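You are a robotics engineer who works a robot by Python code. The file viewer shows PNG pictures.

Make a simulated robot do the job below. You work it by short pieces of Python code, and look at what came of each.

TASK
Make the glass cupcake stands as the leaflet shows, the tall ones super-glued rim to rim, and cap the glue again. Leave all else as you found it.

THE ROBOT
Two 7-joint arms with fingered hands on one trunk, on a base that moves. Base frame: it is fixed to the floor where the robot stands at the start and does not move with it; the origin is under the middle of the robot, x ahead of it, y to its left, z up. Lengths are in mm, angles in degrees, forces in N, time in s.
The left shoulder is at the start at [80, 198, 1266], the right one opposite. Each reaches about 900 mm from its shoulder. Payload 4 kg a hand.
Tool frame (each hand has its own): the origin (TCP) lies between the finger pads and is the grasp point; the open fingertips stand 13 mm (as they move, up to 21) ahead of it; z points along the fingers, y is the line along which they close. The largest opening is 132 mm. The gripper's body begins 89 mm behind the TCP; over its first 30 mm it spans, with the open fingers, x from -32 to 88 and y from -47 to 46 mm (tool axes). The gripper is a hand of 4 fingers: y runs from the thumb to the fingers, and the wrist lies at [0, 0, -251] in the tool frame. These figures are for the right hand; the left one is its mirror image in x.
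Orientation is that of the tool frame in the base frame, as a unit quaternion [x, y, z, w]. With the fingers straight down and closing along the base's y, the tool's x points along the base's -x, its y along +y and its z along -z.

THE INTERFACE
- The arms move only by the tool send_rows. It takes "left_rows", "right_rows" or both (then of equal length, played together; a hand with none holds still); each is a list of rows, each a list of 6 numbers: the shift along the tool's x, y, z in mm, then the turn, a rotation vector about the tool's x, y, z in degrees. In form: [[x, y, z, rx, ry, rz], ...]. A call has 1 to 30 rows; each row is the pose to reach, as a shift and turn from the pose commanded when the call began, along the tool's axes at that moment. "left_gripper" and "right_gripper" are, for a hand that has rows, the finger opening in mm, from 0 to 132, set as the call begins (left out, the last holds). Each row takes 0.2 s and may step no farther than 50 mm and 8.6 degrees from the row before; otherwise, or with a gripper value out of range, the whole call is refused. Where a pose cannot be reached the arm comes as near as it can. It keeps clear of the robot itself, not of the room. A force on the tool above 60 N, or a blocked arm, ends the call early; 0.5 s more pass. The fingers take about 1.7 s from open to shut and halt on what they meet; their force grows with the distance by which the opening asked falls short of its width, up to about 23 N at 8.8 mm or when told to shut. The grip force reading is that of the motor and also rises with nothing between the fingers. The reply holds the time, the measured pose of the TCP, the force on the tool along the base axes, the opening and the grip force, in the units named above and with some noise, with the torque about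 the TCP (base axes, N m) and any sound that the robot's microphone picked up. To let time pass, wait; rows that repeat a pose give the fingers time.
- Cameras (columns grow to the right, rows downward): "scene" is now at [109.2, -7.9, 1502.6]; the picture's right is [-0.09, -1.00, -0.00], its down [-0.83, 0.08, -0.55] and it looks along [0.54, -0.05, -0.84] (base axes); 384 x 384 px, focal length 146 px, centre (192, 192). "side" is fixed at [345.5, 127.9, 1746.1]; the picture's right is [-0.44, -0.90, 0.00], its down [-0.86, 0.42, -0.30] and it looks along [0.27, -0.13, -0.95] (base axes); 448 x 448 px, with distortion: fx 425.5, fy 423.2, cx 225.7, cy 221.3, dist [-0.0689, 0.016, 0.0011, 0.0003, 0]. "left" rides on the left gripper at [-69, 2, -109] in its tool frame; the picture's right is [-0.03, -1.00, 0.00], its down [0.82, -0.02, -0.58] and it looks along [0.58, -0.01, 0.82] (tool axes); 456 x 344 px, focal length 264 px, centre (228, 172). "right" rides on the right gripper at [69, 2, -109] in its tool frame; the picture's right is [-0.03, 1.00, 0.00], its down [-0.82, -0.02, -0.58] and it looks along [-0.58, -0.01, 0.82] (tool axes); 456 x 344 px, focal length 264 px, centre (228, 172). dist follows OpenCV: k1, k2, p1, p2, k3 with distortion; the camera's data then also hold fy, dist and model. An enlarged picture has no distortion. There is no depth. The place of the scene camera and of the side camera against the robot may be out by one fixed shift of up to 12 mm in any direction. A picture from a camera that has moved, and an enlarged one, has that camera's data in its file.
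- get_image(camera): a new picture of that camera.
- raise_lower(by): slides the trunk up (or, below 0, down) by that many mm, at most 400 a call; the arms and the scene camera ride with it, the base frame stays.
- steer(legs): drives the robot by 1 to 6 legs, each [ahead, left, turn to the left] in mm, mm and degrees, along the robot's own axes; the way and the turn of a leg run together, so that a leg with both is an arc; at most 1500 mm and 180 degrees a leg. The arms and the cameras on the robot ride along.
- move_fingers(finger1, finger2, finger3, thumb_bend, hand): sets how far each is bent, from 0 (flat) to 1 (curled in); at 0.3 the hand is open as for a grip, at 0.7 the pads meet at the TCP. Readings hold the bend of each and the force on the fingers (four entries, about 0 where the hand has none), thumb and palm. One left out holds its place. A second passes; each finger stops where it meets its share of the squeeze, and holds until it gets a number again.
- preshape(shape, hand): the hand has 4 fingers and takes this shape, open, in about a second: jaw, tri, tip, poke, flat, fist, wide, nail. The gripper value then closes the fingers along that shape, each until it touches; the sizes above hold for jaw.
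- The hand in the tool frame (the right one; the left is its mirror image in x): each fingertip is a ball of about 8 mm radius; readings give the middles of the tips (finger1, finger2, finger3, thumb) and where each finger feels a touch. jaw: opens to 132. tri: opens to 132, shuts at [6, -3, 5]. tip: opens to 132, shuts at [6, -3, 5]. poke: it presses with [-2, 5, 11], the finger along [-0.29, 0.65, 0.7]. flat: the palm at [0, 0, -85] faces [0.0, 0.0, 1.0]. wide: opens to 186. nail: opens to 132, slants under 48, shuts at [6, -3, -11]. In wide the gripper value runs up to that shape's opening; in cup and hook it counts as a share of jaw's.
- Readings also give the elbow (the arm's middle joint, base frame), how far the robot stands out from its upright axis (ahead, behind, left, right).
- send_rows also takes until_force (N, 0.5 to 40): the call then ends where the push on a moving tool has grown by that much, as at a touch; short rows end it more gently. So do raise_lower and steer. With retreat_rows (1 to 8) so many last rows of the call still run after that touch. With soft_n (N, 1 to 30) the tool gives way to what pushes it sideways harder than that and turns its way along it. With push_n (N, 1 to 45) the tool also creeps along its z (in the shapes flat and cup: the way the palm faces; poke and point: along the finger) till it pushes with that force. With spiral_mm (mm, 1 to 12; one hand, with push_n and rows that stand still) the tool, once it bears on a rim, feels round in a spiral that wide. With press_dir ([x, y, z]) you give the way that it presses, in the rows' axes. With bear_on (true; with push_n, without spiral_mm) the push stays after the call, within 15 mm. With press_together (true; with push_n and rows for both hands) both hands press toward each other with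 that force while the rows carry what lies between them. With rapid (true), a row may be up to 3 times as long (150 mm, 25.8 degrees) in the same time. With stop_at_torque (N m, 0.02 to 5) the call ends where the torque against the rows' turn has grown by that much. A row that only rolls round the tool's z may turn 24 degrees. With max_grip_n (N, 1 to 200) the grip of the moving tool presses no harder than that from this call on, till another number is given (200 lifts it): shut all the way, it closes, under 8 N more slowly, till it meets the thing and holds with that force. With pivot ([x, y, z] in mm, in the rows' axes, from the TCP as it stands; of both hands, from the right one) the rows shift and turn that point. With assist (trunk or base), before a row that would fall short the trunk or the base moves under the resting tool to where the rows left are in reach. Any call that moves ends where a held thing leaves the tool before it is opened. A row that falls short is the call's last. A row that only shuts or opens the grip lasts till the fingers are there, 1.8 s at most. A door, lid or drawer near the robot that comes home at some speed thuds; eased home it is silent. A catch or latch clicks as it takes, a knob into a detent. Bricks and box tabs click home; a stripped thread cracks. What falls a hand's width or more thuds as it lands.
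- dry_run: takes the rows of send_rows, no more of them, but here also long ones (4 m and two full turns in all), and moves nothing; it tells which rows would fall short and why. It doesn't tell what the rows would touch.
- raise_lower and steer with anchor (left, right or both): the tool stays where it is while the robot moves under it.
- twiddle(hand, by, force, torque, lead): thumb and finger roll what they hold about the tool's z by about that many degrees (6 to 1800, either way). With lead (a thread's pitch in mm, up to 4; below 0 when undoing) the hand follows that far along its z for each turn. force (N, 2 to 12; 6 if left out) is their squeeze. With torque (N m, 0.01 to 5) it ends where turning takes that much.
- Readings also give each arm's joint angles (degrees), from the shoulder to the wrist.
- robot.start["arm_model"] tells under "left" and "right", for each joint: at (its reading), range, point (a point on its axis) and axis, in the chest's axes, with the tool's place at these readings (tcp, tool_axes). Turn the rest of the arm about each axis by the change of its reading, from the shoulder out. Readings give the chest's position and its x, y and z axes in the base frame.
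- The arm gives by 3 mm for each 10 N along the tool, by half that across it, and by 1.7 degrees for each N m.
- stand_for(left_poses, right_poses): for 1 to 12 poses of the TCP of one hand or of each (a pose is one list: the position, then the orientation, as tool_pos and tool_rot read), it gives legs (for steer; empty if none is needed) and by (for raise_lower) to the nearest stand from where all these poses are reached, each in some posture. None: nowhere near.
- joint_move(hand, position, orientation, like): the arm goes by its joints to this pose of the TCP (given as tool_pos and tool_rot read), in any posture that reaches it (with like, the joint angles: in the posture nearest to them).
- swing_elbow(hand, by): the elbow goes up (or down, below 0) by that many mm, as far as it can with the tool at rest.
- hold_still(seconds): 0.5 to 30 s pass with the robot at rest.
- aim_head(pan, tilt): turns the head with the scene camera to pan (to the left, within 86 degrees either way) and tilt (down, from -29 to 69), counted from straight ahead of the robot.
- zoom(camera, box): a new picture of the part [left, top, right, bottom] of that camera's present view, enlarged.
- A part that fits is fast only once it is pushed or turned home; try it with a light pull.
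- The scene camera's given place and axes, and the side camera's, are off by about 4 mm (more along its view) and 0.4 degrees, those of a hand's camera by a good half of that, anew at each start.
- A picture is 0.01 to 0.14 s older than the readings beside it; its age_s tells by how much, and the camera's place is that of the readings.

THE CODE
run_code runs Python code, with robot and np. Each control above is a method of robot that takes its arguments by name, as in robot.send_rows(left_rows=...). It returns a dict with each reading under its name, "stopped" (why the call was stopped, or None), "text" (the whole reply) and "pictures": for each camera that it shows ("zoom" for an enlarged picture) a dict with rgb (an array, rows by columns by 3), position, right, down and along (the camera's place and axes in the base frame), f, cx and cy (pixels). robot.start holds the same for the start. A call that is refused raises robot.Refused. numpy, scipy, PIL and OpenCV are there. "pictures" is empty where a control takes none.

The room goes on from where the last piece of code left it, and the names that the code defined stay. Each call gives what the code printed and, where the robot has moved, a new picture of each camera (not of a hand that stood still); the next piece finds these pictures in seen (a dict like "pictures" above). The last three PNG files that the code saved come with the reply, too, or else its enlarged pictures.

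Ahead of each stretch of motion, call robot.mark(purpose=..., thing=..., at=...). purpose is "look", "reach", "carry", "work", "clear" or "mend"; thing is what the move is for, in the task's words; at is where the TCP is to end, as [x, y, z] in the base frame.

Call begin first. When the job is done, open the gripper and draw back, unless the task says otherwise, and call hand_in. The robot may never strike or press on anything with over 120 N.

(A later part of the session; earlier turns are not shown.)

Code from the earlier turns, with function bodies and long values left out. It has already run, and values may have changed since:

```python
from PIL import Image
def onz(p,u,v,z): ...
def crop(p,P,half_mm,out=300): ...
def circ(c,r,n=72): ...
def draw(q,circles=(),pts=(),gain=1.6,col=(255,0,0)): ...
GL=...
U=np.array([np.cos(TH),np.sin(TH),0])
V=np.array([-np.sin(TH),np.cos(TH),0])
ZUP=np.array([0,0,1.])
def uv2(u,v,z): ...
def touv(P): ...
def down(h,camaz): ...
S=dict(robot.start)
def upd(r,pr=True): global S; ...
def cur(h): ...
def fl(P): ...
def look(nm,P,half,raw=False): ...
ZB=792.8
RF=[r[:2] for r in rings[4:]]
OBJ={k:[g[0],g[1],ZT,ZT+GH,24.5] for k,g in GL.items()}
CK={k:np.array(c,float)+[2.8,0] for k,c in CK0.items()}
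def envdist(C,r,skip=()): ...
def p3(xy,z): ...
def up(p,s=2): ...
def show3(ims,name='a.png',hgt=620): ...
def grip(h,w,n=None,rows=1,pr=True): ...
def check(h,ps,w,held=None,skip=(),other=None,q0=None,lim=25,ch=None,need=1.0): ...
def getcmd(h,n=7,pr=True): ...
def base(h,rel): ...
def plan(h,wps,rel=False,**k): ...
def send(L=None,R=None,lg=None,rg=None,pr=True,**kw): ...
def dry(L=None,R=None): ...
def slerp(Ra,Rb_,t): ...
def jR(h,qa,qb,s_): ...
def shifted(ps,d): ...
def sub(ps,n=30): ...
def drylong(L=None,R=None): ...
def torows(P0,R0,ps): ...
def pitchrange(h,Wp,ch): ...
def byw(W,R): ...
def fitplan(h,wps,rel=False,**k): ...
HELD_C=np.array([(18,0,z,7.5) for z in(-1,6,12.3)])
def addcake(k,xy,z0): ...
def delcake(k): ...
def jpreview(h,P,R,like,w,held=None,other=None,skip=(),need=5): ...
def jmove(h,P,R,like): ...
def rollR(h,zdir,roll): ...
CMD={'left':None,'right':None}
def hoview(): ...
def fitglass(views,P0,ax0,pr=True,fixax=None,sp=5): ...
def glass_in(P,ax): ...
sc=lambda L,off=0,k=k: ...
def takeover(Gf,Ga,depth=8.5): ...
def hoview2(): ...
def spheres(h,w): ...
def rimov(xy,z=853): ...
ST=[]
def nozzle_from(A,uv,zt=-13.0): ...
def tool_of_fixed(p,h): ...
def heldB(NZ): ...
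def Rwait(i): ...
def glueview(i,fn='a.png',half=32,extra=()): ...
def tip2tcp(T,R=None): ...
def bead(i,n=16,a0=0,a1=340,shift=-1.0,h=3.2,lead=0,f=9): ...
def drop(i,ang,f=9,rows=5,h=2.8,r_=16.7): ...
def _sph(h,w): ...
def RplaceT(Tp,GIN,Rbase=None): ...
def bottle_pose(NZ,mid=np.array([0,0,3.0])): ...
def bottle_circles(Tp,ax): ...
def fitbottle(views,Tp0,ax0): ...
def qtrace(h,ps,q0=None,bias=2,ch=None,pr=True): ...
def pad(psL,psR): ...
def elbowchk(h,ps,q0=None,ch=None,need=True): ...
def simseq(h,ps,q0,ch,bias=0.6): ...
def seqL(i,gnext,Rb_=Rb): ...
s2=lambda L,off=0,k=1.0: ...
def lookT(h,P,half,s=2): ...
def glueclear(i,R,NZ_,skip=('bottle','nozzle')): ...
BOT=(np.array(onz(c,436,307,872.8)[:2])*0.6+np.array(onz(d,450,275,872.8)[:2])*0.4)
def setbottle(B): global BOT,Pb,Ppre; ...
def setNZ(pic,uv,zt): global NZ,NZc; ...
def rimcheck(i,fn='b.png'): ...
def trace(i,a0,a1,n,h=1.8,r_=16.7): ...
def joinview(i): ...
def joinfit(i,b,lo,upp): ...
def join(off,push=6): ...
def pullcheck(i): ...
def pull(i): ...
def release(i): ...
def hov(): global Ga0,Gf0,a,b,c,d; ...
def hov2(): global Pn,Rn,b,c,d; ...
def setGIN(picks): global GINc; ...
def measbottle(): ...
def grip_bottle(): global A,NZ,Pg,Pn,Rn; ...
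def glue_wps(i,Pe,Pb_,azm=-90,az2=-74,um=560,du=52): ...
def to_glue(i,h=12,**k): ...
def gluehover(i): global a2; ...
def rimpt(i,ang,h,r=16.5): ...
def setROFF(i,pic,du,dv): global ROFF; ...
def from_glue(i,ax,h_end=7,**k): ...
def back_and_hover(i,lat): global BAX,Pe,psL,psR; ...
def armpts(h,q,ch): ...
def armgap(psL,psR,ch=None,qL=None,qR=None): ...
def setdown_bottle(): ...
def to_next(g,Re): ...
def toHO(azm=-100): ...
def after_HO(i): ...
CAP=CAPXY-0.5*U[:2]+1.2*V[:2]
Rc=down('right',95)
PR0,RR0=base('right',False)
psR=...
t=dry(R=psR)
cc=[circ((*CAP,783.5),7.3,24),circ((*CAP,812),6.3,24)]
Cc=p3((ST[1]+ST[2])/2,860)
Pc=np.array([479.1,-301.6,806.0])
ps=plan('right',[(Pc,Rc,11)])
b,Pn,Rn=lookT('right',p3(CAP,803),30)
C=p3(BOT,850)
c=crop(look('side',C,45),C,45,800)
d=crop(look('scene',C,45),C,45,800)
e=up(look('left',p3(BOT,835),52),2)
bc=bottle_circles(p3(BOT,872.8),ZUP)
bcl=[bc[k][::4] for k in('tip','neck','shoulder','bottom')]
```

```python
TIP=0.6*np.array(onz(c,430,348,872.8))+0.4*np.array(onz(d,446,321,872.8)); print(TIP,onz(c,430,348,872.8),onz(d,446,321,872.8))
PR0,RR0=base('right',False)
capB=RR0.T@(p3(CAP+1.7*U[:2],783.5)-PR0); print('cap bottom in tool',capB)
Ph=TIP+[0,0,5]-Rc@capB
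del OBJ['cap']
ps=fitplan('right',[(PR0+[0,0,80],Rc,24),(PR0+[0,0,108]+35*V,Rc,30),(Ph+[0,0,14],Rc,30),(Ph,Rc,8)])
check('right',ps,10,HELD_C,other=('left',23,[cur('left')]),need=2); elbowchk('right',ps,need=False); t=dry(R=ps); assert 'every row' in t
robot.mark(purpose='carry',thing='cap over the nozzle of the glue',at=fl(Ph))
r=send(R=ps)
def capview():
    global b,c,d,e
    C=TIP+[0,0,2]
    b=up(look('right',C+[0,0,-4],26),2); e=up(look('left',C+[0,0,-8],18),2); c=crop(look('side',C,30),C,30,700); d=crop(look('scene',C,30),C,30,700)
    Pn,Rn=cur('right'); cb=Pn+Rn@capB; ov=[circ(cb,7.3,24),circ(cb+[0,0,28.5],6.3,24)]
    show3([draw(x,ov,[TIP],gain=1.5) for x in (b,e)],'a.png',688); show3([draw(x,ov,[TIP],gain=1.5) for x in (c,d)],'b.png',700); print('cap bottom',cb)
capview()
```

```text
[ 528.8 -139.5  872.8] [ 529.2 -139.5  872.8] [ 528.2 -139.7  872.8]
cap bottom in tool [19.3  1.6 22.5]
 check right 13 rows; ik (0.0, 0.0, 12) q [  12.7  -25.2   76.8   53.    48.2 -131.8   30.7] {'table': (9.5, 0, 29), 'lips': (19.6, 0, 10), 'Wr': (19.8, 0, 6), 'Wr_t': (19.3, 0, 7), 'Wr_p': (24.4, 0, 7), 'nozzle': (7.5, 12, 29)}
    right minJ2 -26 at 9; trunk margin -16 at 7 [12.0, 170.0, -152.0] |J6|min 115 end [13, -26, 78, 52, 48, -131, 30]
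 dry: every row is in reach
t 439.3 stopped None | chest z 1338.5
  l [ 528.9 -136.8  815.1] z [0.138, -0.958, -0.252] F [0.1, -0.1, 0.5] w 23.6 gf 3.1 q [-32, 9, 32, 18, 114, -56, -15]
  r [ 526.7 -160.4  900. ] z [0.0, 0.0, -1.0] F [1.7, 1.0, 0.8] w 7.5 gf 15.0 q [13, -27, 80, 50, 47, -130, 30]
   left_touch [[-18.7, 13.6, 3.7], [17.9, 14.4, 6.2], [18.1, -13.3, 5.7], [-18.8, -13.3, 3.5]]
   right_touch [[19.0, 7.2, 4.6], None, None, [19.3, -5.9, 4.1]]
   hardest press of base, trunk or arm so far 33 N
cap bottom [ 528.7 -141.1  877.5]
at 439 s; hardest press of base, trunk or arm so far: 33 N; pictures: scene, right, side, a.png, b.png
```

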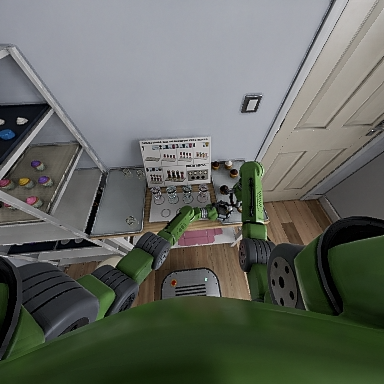

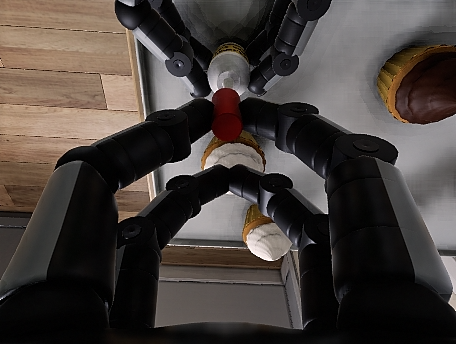

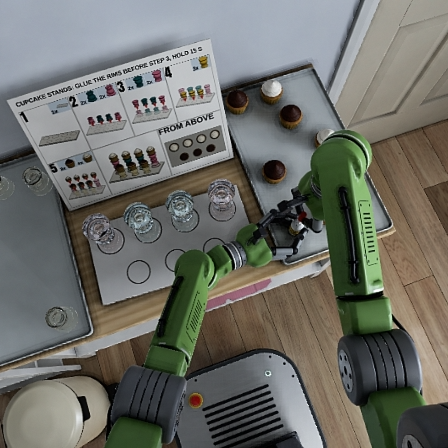

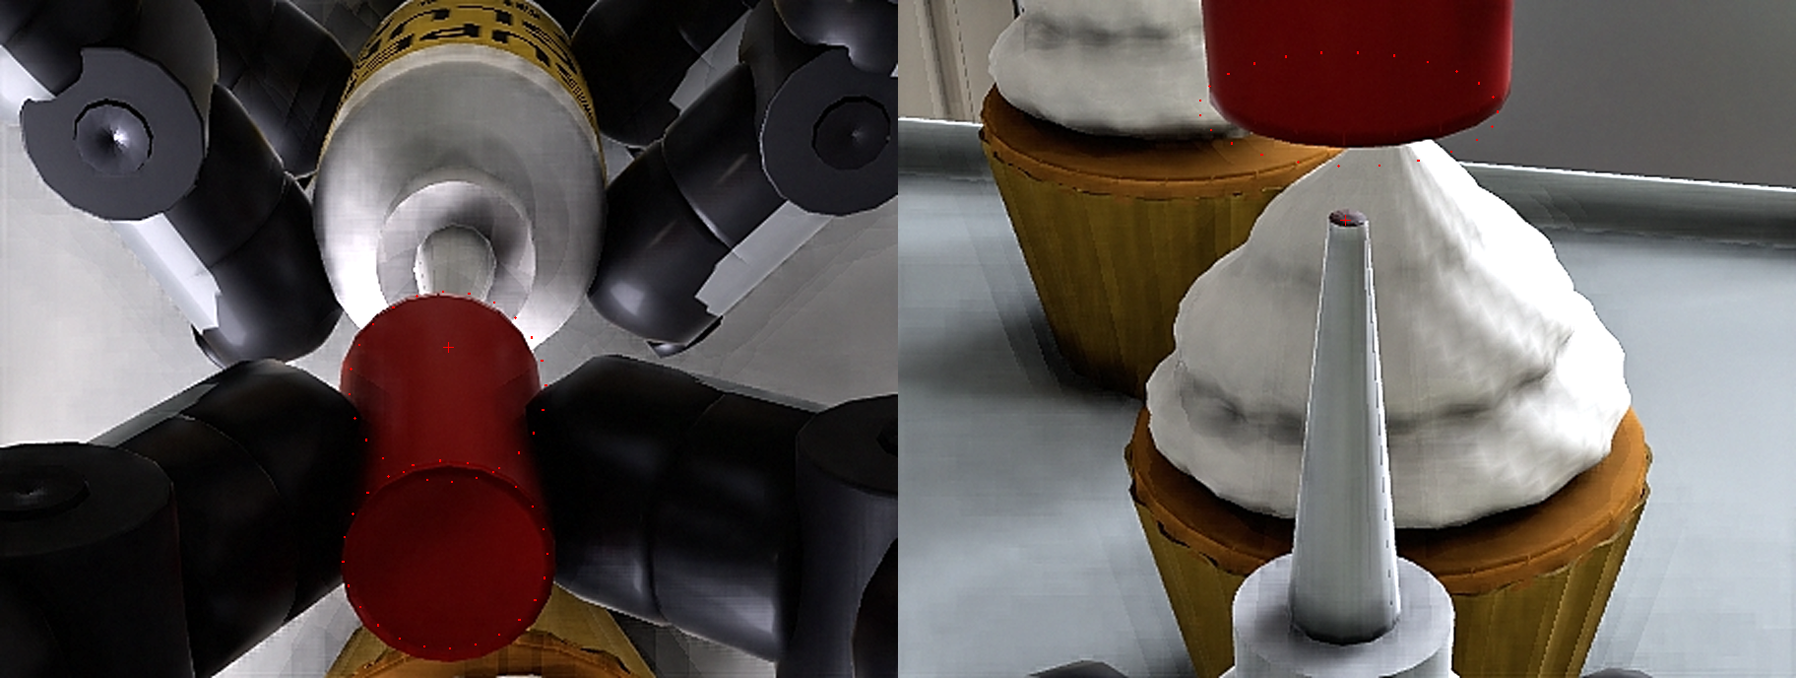

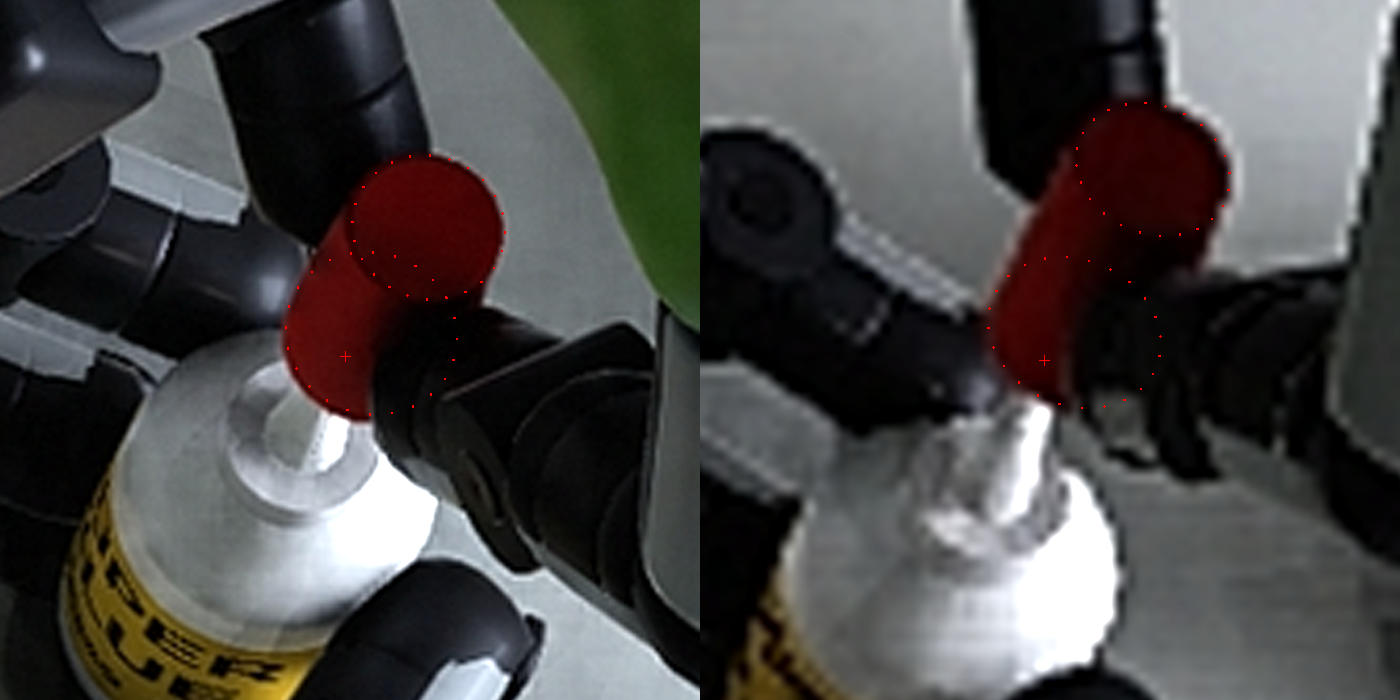

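```python
P0,R0=base('right',False); dxy=np.array([0.7,1.4,0])
ps=plan('right',[(P0+dxy+[0,0,-3],R0,3),(P0+dxy+[0,0,-20],R0,4),(P0+dxy+[0,0,-33],R0,2)],W=1)
robot.mark(purpose='work',thing='cap onto the glue bottle',at=fl(P0+dxy+[0,0,-28]))
r=send(R=ps,until_force=6); print(r['text'].split('\n')[-3:],[l for l in r['text'].split('\n') if 'sound' in l or 'click' in l])
def capview2():
    global b,c,d,e
    C=TIP+[0,0,-18]
    b=up(look('right',C,26),2); e=up(look('left',C,26),2); c=crop(look('side',C,30),C,30,700); d=crop(look('scene',C,30),C,30,700)
    show3([draw(x,gain=1.5) for x in (b,e)],'a.png',688); show3([draw(x,gain=1.5) for x in (c,d)],'b.png',700)
capview2()
```

```text
t 442.5 stopped stopped in row 13 (right hand): the force on the tool changed by as much as was asked; the commanded pose now lies on the row's line, as far along as the tool got | chest z 1338.5
  l [ 529.  -136.6  815.2] z [0.138, -0.958, -0.25] F [1.8, 0.4, -0.6] w 23.1 gf 4.0 q [-32, 9, 32, 18, 114, -56, -15]
  r [ 528.1 -157.3  872.4] z [0.001, 0.002, -1.0] F [-0.5, -0.8, 1.5] w 7.6 gf 15.4 q [12, -25, 75, 50, 44, -125, 26]
   left_touch [[-18.4, 14.0, 2.9], [17.5, 13.5, 5.8], [18.3, -13.1, 6.1], [-18.5, -13.5, 4.4]]
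   right_touch [[18.2, 7.3, 3.5], None, None, [18.5, -5.8, 3.4]]
   hardest press of base, trunk or arm so far 33 N
   stopped in row 13 (right hand) the force on the tool changed by as much as was asked; the commanded pose now lies on the row's line, as far along as the tool got
['hardest press of base, trunk or arm so far: 33 N', 'stops so far: 5', "stopped in row 13 (right hand): the force on the tool changed by as much as was asked; the commanded pose now lies on the row's line, as far along as the tool got"] []
at 443 s; hardest press of base, trunk or arm so far: 33 N; pictures: scene, right, side, a.png, b.png
```

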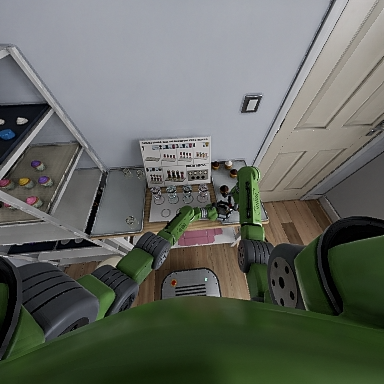

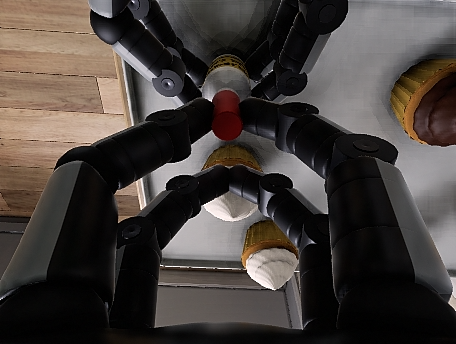

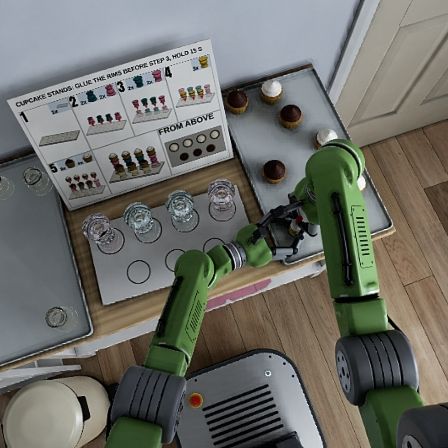

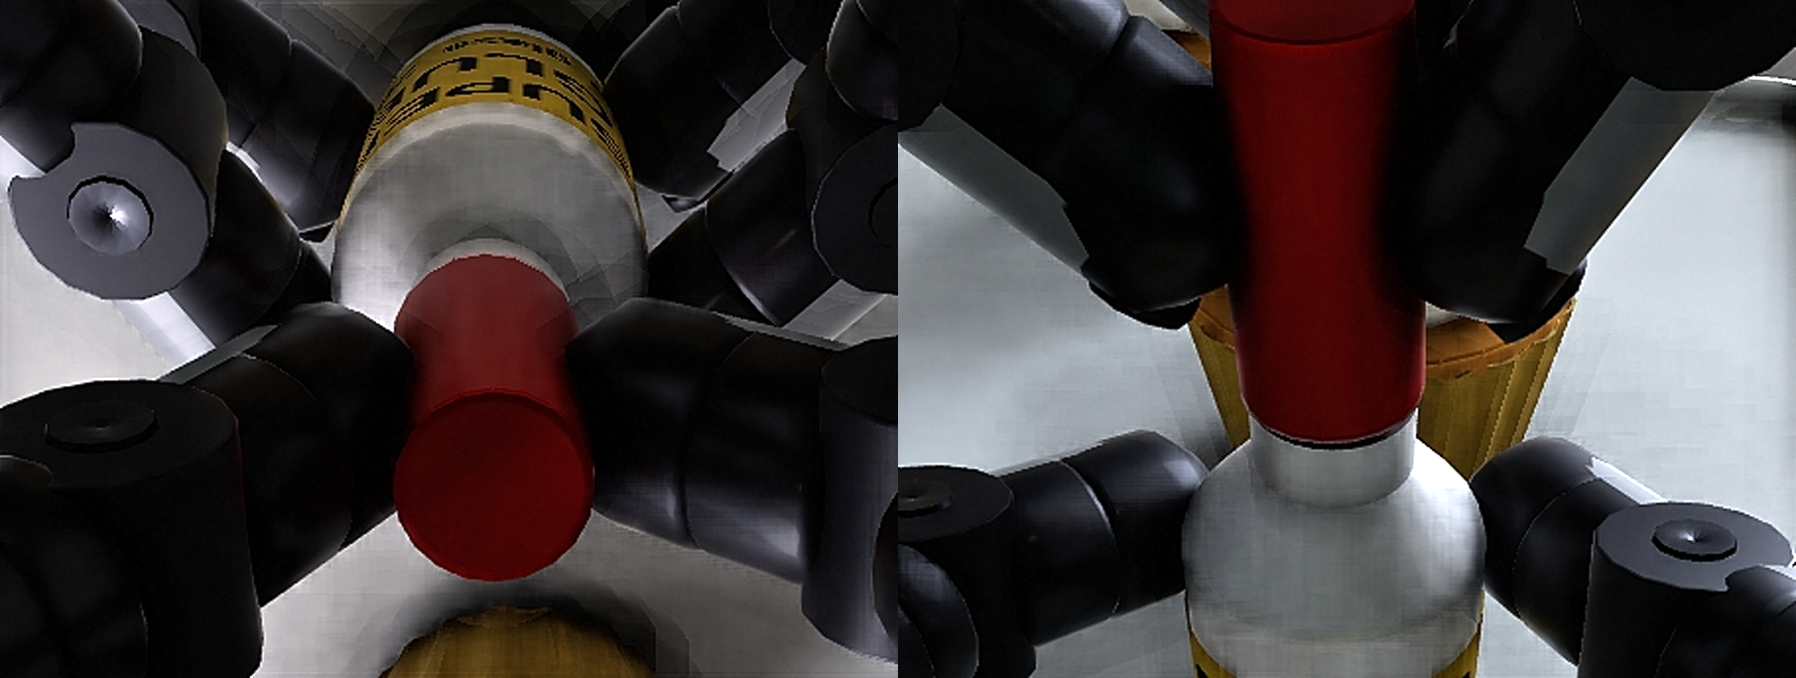

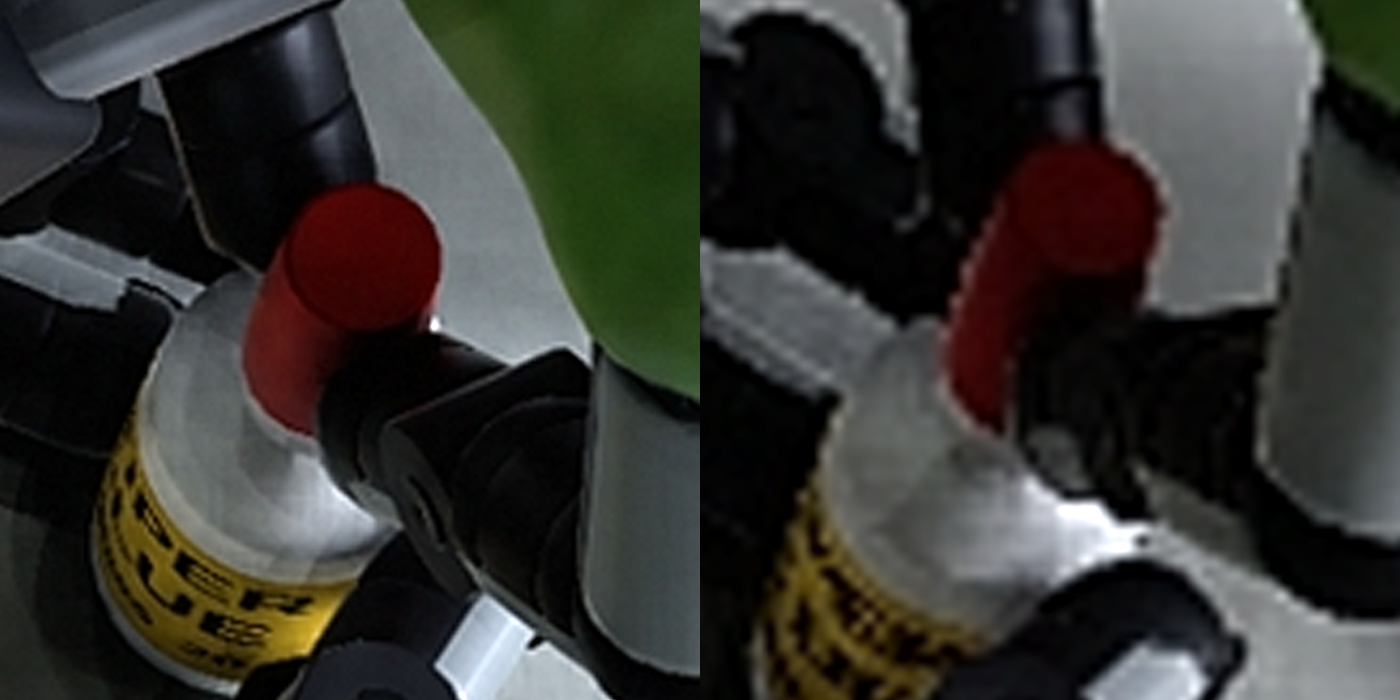

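```python
robot.mark(purpose='work',thing='cap, pressed home',at=S['right_tool_pos'])
r=upd(robot.send_rows(right_rows=[[0]*6]*8,push_n=16)); CMD['right']=None
print(r['text']); capview2()
```

```text
t 444.3 stopped None | chest z 1339.0
  l [ 528.8 -136.6  815.3] z [0.137, -0.958, -0.251] F [2.6, -0.7, -1.2] w 23.1 gf 3.7 q [-32, 10, 31, 18, 114, -56, -15]
  r [ 529.4 -158.7  868.8] z [0.005, 0.006, -1.0] F [-0.8, -1.2, 14.0] w 8.4 gf 14.8 q [13, -25, 74, 50, 43, -124, 26]
   left_mean force [1.96, 0.09, -1.28]
   left_touch [[-17.9, 14.4, 3.8], [18.7, 14.0, 6.0], [17.6, -13.6, 5.2], [-18.5, -12.2, 4.2]]
   right_mean force [-1.43, -1.58, 12.55]
   right_touch [[18.8, 7.5, 3.1], None, None, [18.6, -5.6, 3.8]]
   heard snap
   hardest press of base, trunk or arm so far 33 N
t: 444.3
left_tool_pos: [528.8, -136.6, 815.3]
left_tool_rot: [0.551, 0.567, -0.425, 0.44]
left_contact_force: [2.6, -0.7, -1.2]
left_mean force: [1.96, 0.09, -1.28]
left_wrist_torque: [0.0, 0.1, 0.03]
left_width: 23.1
left_gripper_force: 3.7
left_shape: jaw
left_bend: [0.63, 0.63, 0.64, 0.63]
left_finger forces: [4.2, 3.2, 3.4, 0.0, 2.0, 0.1]
left_fingertips: [[-17.9, 19.9, 6.0], [17.9, 20.3, 4.7], [17.8, -19.2, 4.6], [-17.6, -19.2, 5.2]]
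left_touch: [[-17.9, 14.4, 3.8], [18.7, 14.0, 6.0], [17.6, -13.6, 5.2], [-18.5, -12.2, 4.2]]
left_joint angles: [-32.3, 9.5, 31.2, 17.7, 113.7, -56.4, -14.7]
left_elbow: [329.9, 259.7, 1069.5]
right_tool_pos: [529.4, -158.7, 868.8]
right_tool_rot: [0.715, 0.699, 0.004, 0.0]
right_contact_force: [-0.8, -1.2, 14.0]
right_mean force: [-1.43, -1.58, 12.55]
right_wrist_torque: [0.27, 0.01, 0.02]
right_width: 8.4
right_gripper_force: 14.8
right_shape: jaw
right_bend: [0.69, 0.71, 0.72, 0.67]
right_finger forces: [15.5, 0.0, 0.0, 0.0, 17.9, 0.1]
right_fingertips: [[17.9, 11.5, 3.8], [-18.3, 5.9, 4.3], [-18.7, -3.4, 3.6], [19.0, -10.8, 3.7]]
right_touch: [[18.8, 7.5, 3.1], -, -, [18.6, -5.6, 3.8]]
right_joint angles: [12.7, -24.8, 74.3, 50.2, 43.4, -123.5, 25.5]
right_elbow: [235.0, -60.9, 1106.1]
right joints allow a turn about the tool's z of: [150.0, -210.0]
trunk travel left (down, up): [-748.0, 92.0]
robot x, y, heading: [104.1, 169.9, -6.0]
stands out: [517.0, 275.0, 291.0, 343.0]
chest position: [102.3, 170.7, 1339.0]
chest axes: [[0.9943, -0.1065, -0.0007], [0.1065, 0.9943, 0.0004], [0.0007, -0.0005, 1.0]]
head pan, tilt: [-5.4, 56.8]
heard: snap
hardest press of base, trunk or arm so far: 33 N
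stops so far: 5
at 444 s; hardest press of base, trunk or arm so far: 33 N; pictures: scene, right, side, a.png, b.png
```

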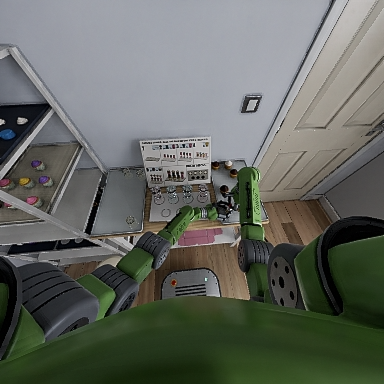

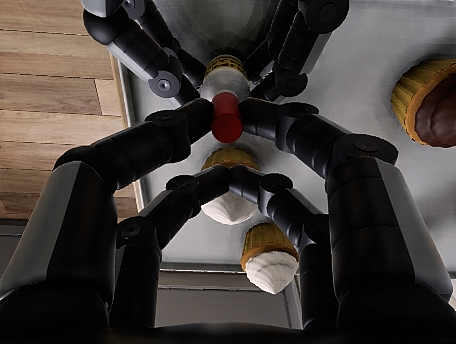

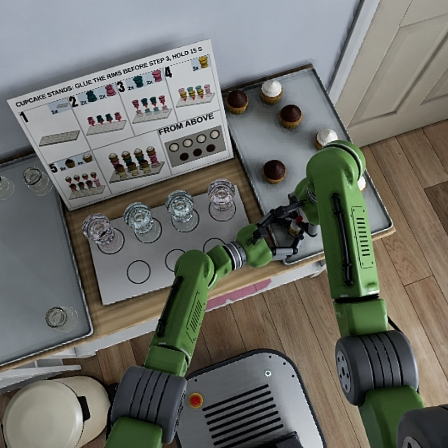

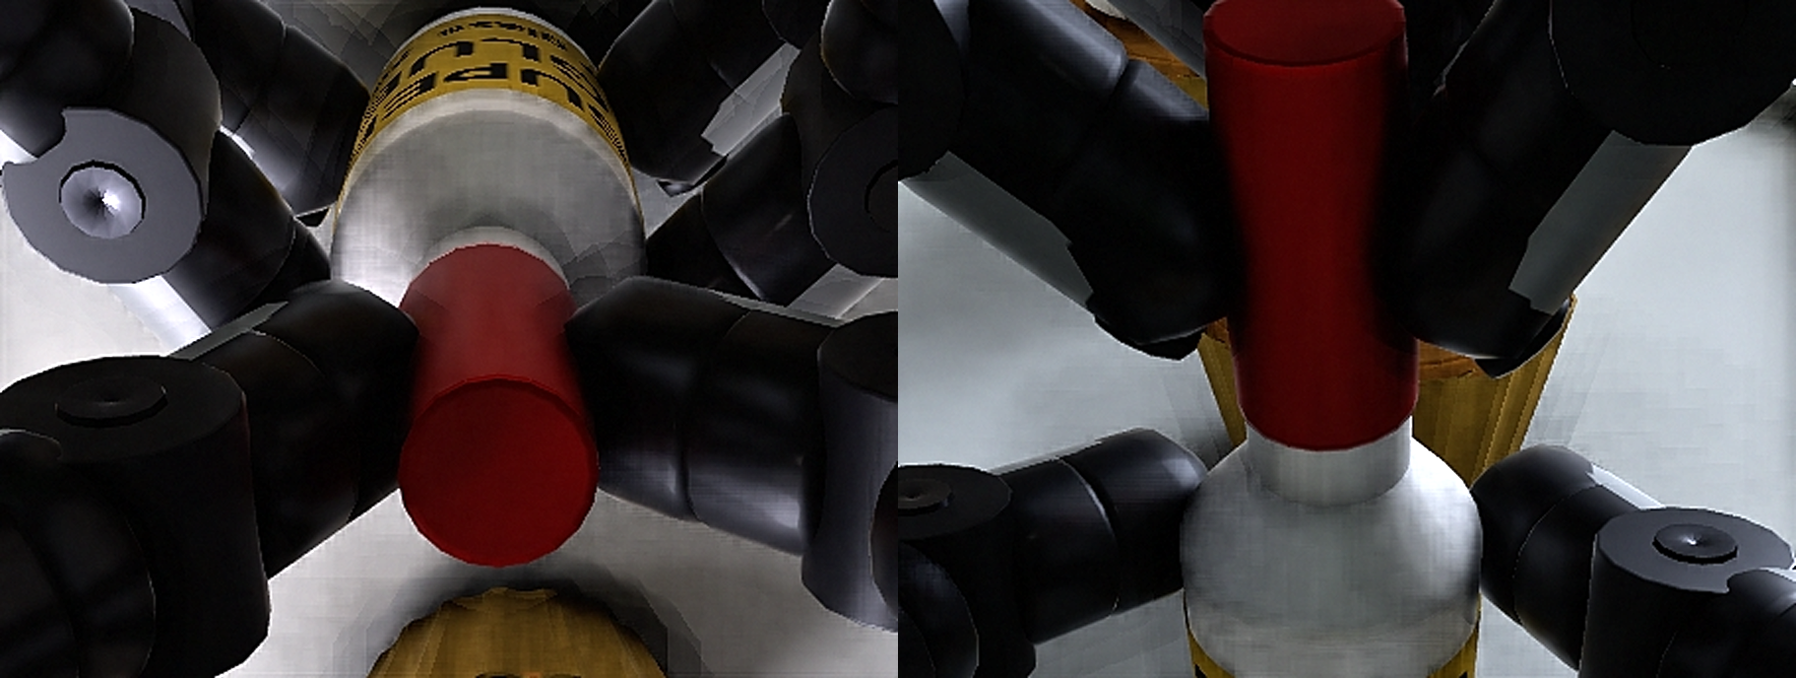

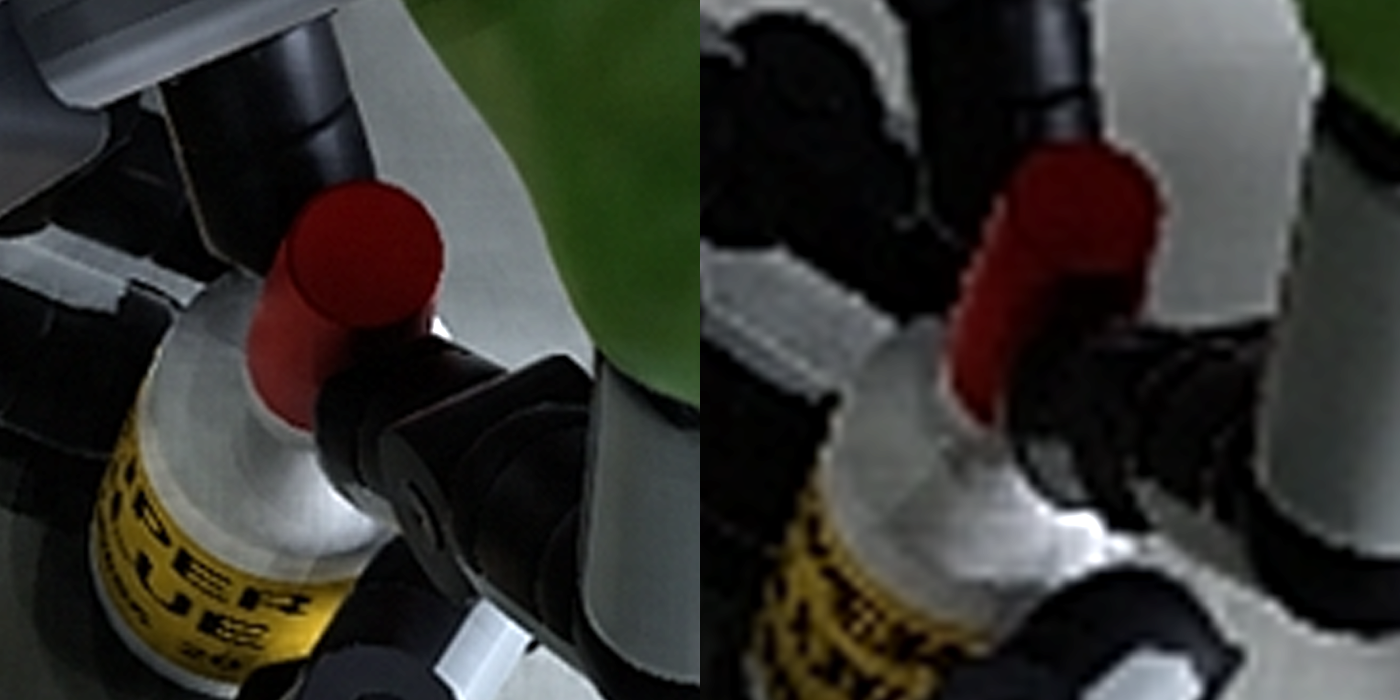

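```python
Pc_,Rc_=getcmd('right')
dz=871.8-Pc_[2]; print(dz)
robot.mark(purpose='work',thing='cap, light pull to check',at=[529,-158.5,873])
r=upd(robot.send_rows(right_rows=[[0,0,-float(dz)*0.6,0,0,0],[0,0,-float(dz),0,0,0]]+[[0,0,-float(dz)-1.5,0,0,0]]*5)); CMD['right']=None
capview2()
```

```text
right cmd [ 527.4 -156.8  860.9] meas-cmd [ 2.  -1.9  7.9] rot [0.32, -0.33, -0.02]
10.902777670982687
t 445.9 stopped None | chest z 1339.3
  l [ 529.6 -137.9  815.9] z [0.135, -0.959, -0.251] F [0.3, 0.5, 2.6] w 23.8 gf 3.2 q [-32, 9, 32, 18, 114, -56, -15]
  r [ 528.2 -157.2  872.8] z [-0.003, -0.003, -1.0] F [0.6, -0.5, -2.8] w 7.6 gf 15.1 q [12, -26, 76, 50, 44, -124, 26]
   left_mean force [-0.14, 0.92, 2.31]
   left_touch [[-17.7, 12.9, 3.3], [18.2, 14.0, 5.8], [18.0, -13.5, 5.1], [-18.7, -12.7, 4.0]]
   right_mean force [0.09, -0.78, -2.38]
   right_touch [[18.0, 7.0, 4.2], None, None, [19.1, -6.3, 3.9]]
   hardest press of base, trunk or arm so far 33 N
at 446 s; hardest press of base, trunk or arm so far: 33 N; pictures: scene, right, side, a.png, b.png
```

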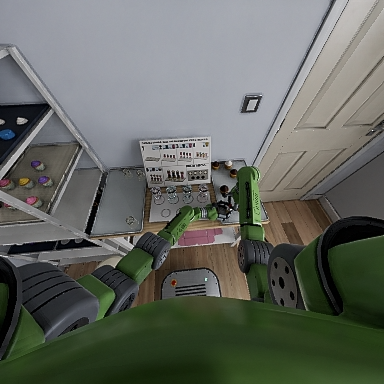

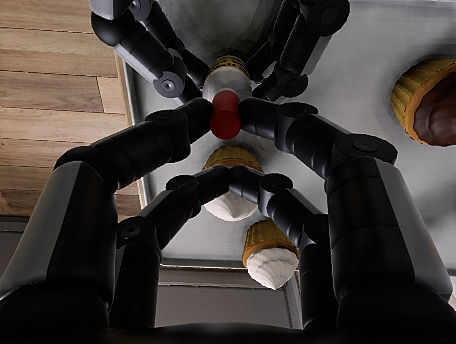

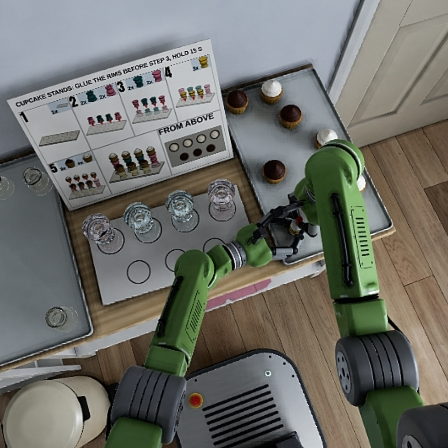

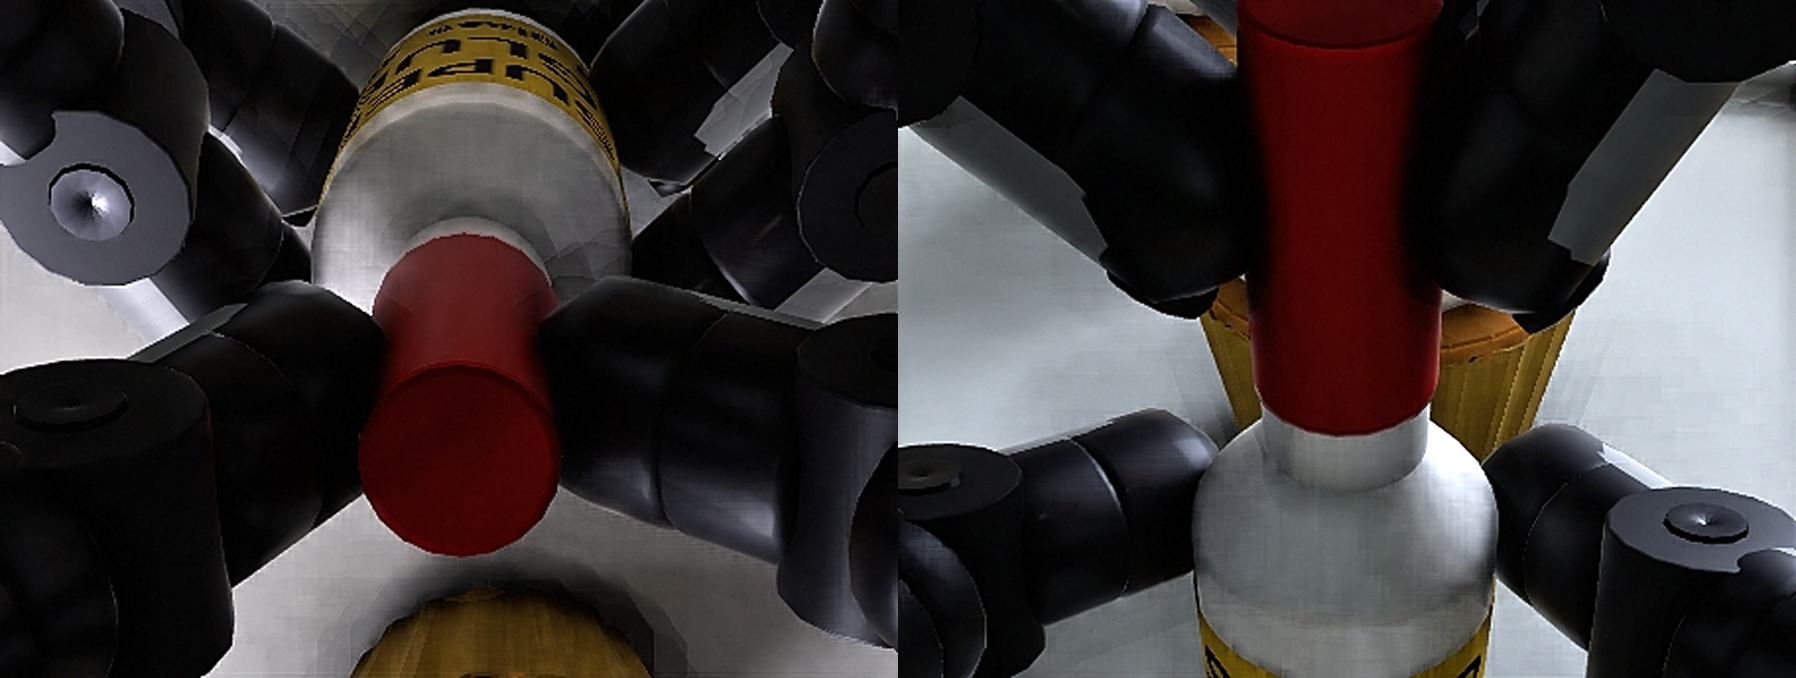

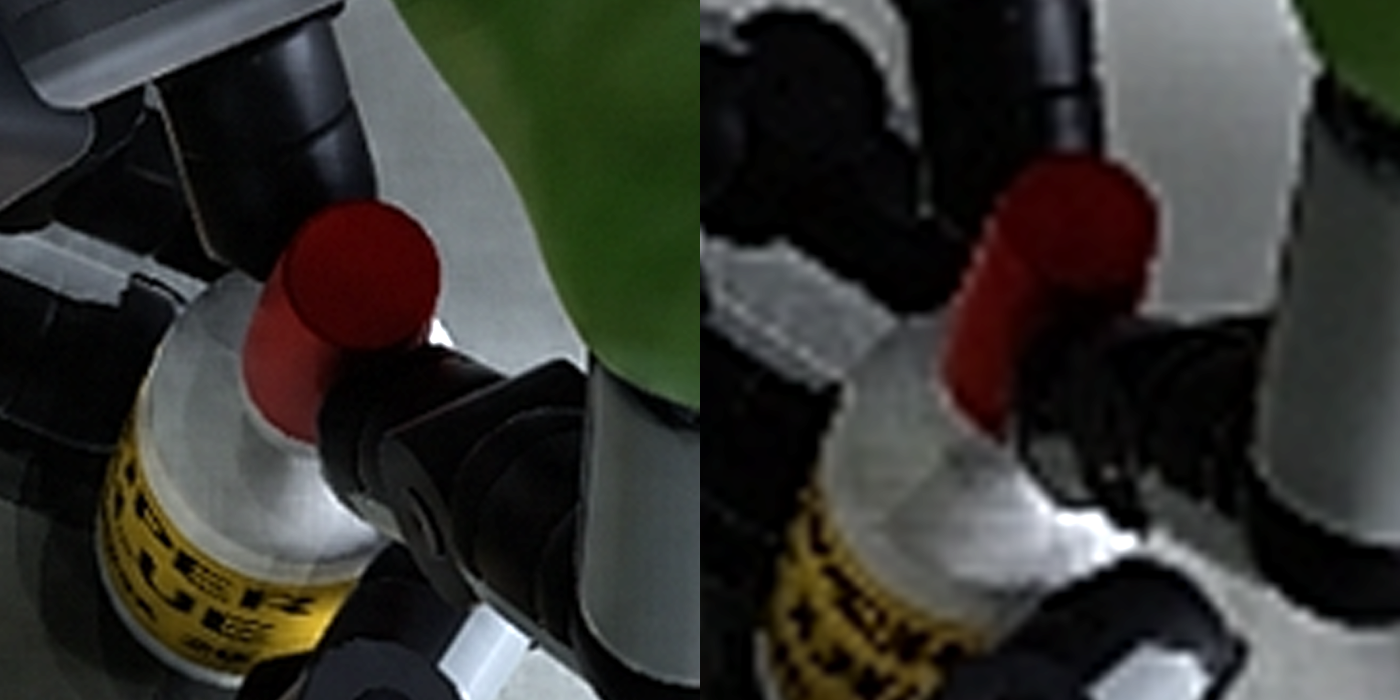

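```python
robot.mark(purpose='clear',thing='capped glue bottle',at=[528.2,-157.2,871])
r=upd(robot.send_rows(right_rows=[[0,0,1.3,0,0,0],[0,0,2.6,0,0,0]])); 
grip('right',28); grip('left',52); CMD['left']=CMD['right']=None
OBJ['nozzle']=[*BOT,842,879,7.5]
C=p3(BOT,835); c=crop(look('side',C,60),C,60,600); e=up(look('left',C,60),2); show3([draw(x,gain=1.3) for x in (c,e)],'a.png',600)
print([touv(x) for x in RF],[touv(x) for x in ST],{k:touv(GL[k]) for k in('Yf','Y1','Y2')},{k:touv(v) for k,v in CK.items()})
def clearance(h,P,R,w,held=None,skip=(),extra={}):
    sp=spheres(h,w)
    if held is not None: sp=np.vstack([sp,held])
    OBJ.update(extra)
    C=np.vstack([P+[0,0,dz]+sp[:,:3]@R.T for dz in (0,10,20,35,50)]); D=envdist(C,np.tile(sp[:,3],5),tuple(skip)+('board',))
    for k in extra: OBJ.pop(k)
    k_=min(D,key=lambda k:D[k].min()); return round(float(D[k_].min()),1),k_,int(D[k_].argmin()%len(sp))
def yobj(j): return {'F%d'%j:[*RF[j],ZB,ZB+60,25],'F%df'%j:[*RF[j],ZB+54,ZB+60.5,29]}
for j,nb in ((2,()),(1,(2,)),(0,(1,)),(1,(0,)),(2,(1,))):
    ex={}; [ex.update(yobj(n)) for n in nb]
    print(j,nb,[(az,clearance('right',p3(RF[j],842),down('right',az),62,extra=ex)[0]) for az in range(60,260,15)])
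```

```text
t 446.6 stopped None | chest z 1339.4
  l [ 527.9 -137.   815.4] z [0.139, -0.958, -0.251] F [0.2, 1.5, 0.3] w 23.8 gf 3.5 q [-32, 9, 32, 18, 114, -56, -15]
  r [ 528.3 -155.8  871. ] z [0.0, 0.0, -1.0] F [0.7, -0.3, 0.2] w 7.6 gf 14.6 q [12, -26, 75, 50, 43, -124, 26]
   left_touch [[-17.9, 13.3, 3.1], [18.1, 13.7, 6.5], [18.1, -12.8, 5.7], [-18.5, -12.8, 3.9]]
   right_touch [[17.1, 6.7, 3.9], None, None, [19.4, -5.8, 3.5]]
   hardest press of base, trunk or arm so far 33 N
t 447.9 stopped None | chest z 1339.3
  l [ 527.9 -137.2  815.4] z [0.137, -0.958, -0.253] F [-0.3, -0.1, 0.6] w 23.8 gf 3.8 q [-32, 9, 32, 18, 114, -56, -15]
  r [ 528.1 -155.5  870.7] z [-0.001, -0.002, -1.0] F [0.9, 0.8, -0.2] w 28.8 gf 0.1 q [12, -26, 75, 50, 43, -124, 26]
   left_mean force [-0.14, 0.02, 1.11]
   left_touch [[-17.7, 13.2, 3.1], [18.0, 14.1, 6.1], [17.7, -13.6, 6.0], [-17.0, -13.0, 3.6]]
   right_mean force [-0.29, -0.26, 0.21]
   hardest press of base, trunk or arm so far 33 N
   tips [[18.5, 22.7, 5.3], [-17.9, 21.0, 5.4], [-18.3, -21.4, 4.7], [19.3, -21.6, 5.4]] ff [0.1, 0.1, 0.0, 0.0, 0.0, 0.1]
t 449.9 stopped None | chest z 1339.3
  l [ 529.7 -134.4  815.6] z [0.137, -0.958, -0.253] F [0.9, -0.3, 0.3] w 51.0 gf 0.1 q [-32, 9, 32, 18, 114, -57, -14]
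  r [ 528.2 -155.6  870.7] z [-0.0, 0.003, -1.0] F [0.0, 0.1, 0.9] w 28.6 gf 0.1 q [12, -26, 75, 50, 43, -124, 26]
   left_mean force [-0.1, 0.13, 0.14]
   right_mean force [-0.29, 0.08, 0.18]
   hardest press of base, trunk or arm so far 33 N
   tips [[-18.1, 32.8, 6.4], [18.2, 33.0, 5.0], [17.8, -34.5, 6.4], [-17.8, -33.9, 5.3]] ff [0.1, 0.0, 0.0, 0.0, 0.0, 0.0]
[array([567.3, 288.6]), array([563.5, 199. ]), array([559.5, 109.4])] [array([658.8, 329.6]), array([654.3, 241.9]), array([649.5, 152.3]), array([645.7,  60.5])] {'Yf': array([520.9, 474.3]), 'Y1': array([881.8, 550.9]), 'Y2': array([860.7, 456.9])} {'Wn': array([ 551.1, -163.5]), 'Wr': array([ 597.9, -250.9]), 'Wm': array([ 725.2, -236.9]), 'Wf': array([ 902.6, -167. ]), 'Cn': array([691.5, -86.6]), 'Cm': array([ 817.9, -183.4]), 'Cf': array([906.1, -71. ])}
2 () [(60, 7.6), (75, 1.9), (90, 3.0), (105, 3.5), (120, 5.9), (135, 2.2), (150, 6.7), (165, 17.4), (180, 26.8), (195, 13.6), (210, 4.1), (225, 1.8), (240, 7.6), (255, 1.9)]
1 (2,) [(60, 5.9), (75, 0.9), (90, 2.2), (105, 4.3), (120, 6.5), (135, 2.9), (150, 0.3), (165, 0.6), (180, 4.7), (195, -0.3), (210, 1.9), (225, 0.4), (240, 5.9), (255, 0.9)]
0 (1,) [(60, 6.6), (75, 1.8), (90, 3.0), (105, 4.5), (120, 5.8), (135, 2.8), (150, 0.3), (165, 0.6), (180, 4.7), (195, -0.3), (210, 1.8), (225, 1.3), (240, 6.6), (255, 1.8)]
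1 (0,) [(60, 5.9), (75, 0.9), (90, 2.2), (105, 4.3), (120, 6.5), (135, 2.9), (150, 0.3), (165, 0.6), (180, 4.7), (195, -0.3), (210, 1.8), (225, 0.4), (240, 5.9), (255, 0.9)]
2 (1,) [(60, 7.6), (75, 1.9), (90, 3.0), (105, 3.5), (120, 5.9), (135, 2.2), (150, 0.3), (165, 0.6), (180, 4.7), (195, -0.3), (210, 1.9), (225, 1.8), (240, 7.6), (255, 1.9)]
at 450 s; hardest press of base, trunk or arm so far: 33 N; pictures: scene, right, left, side, a.png
```

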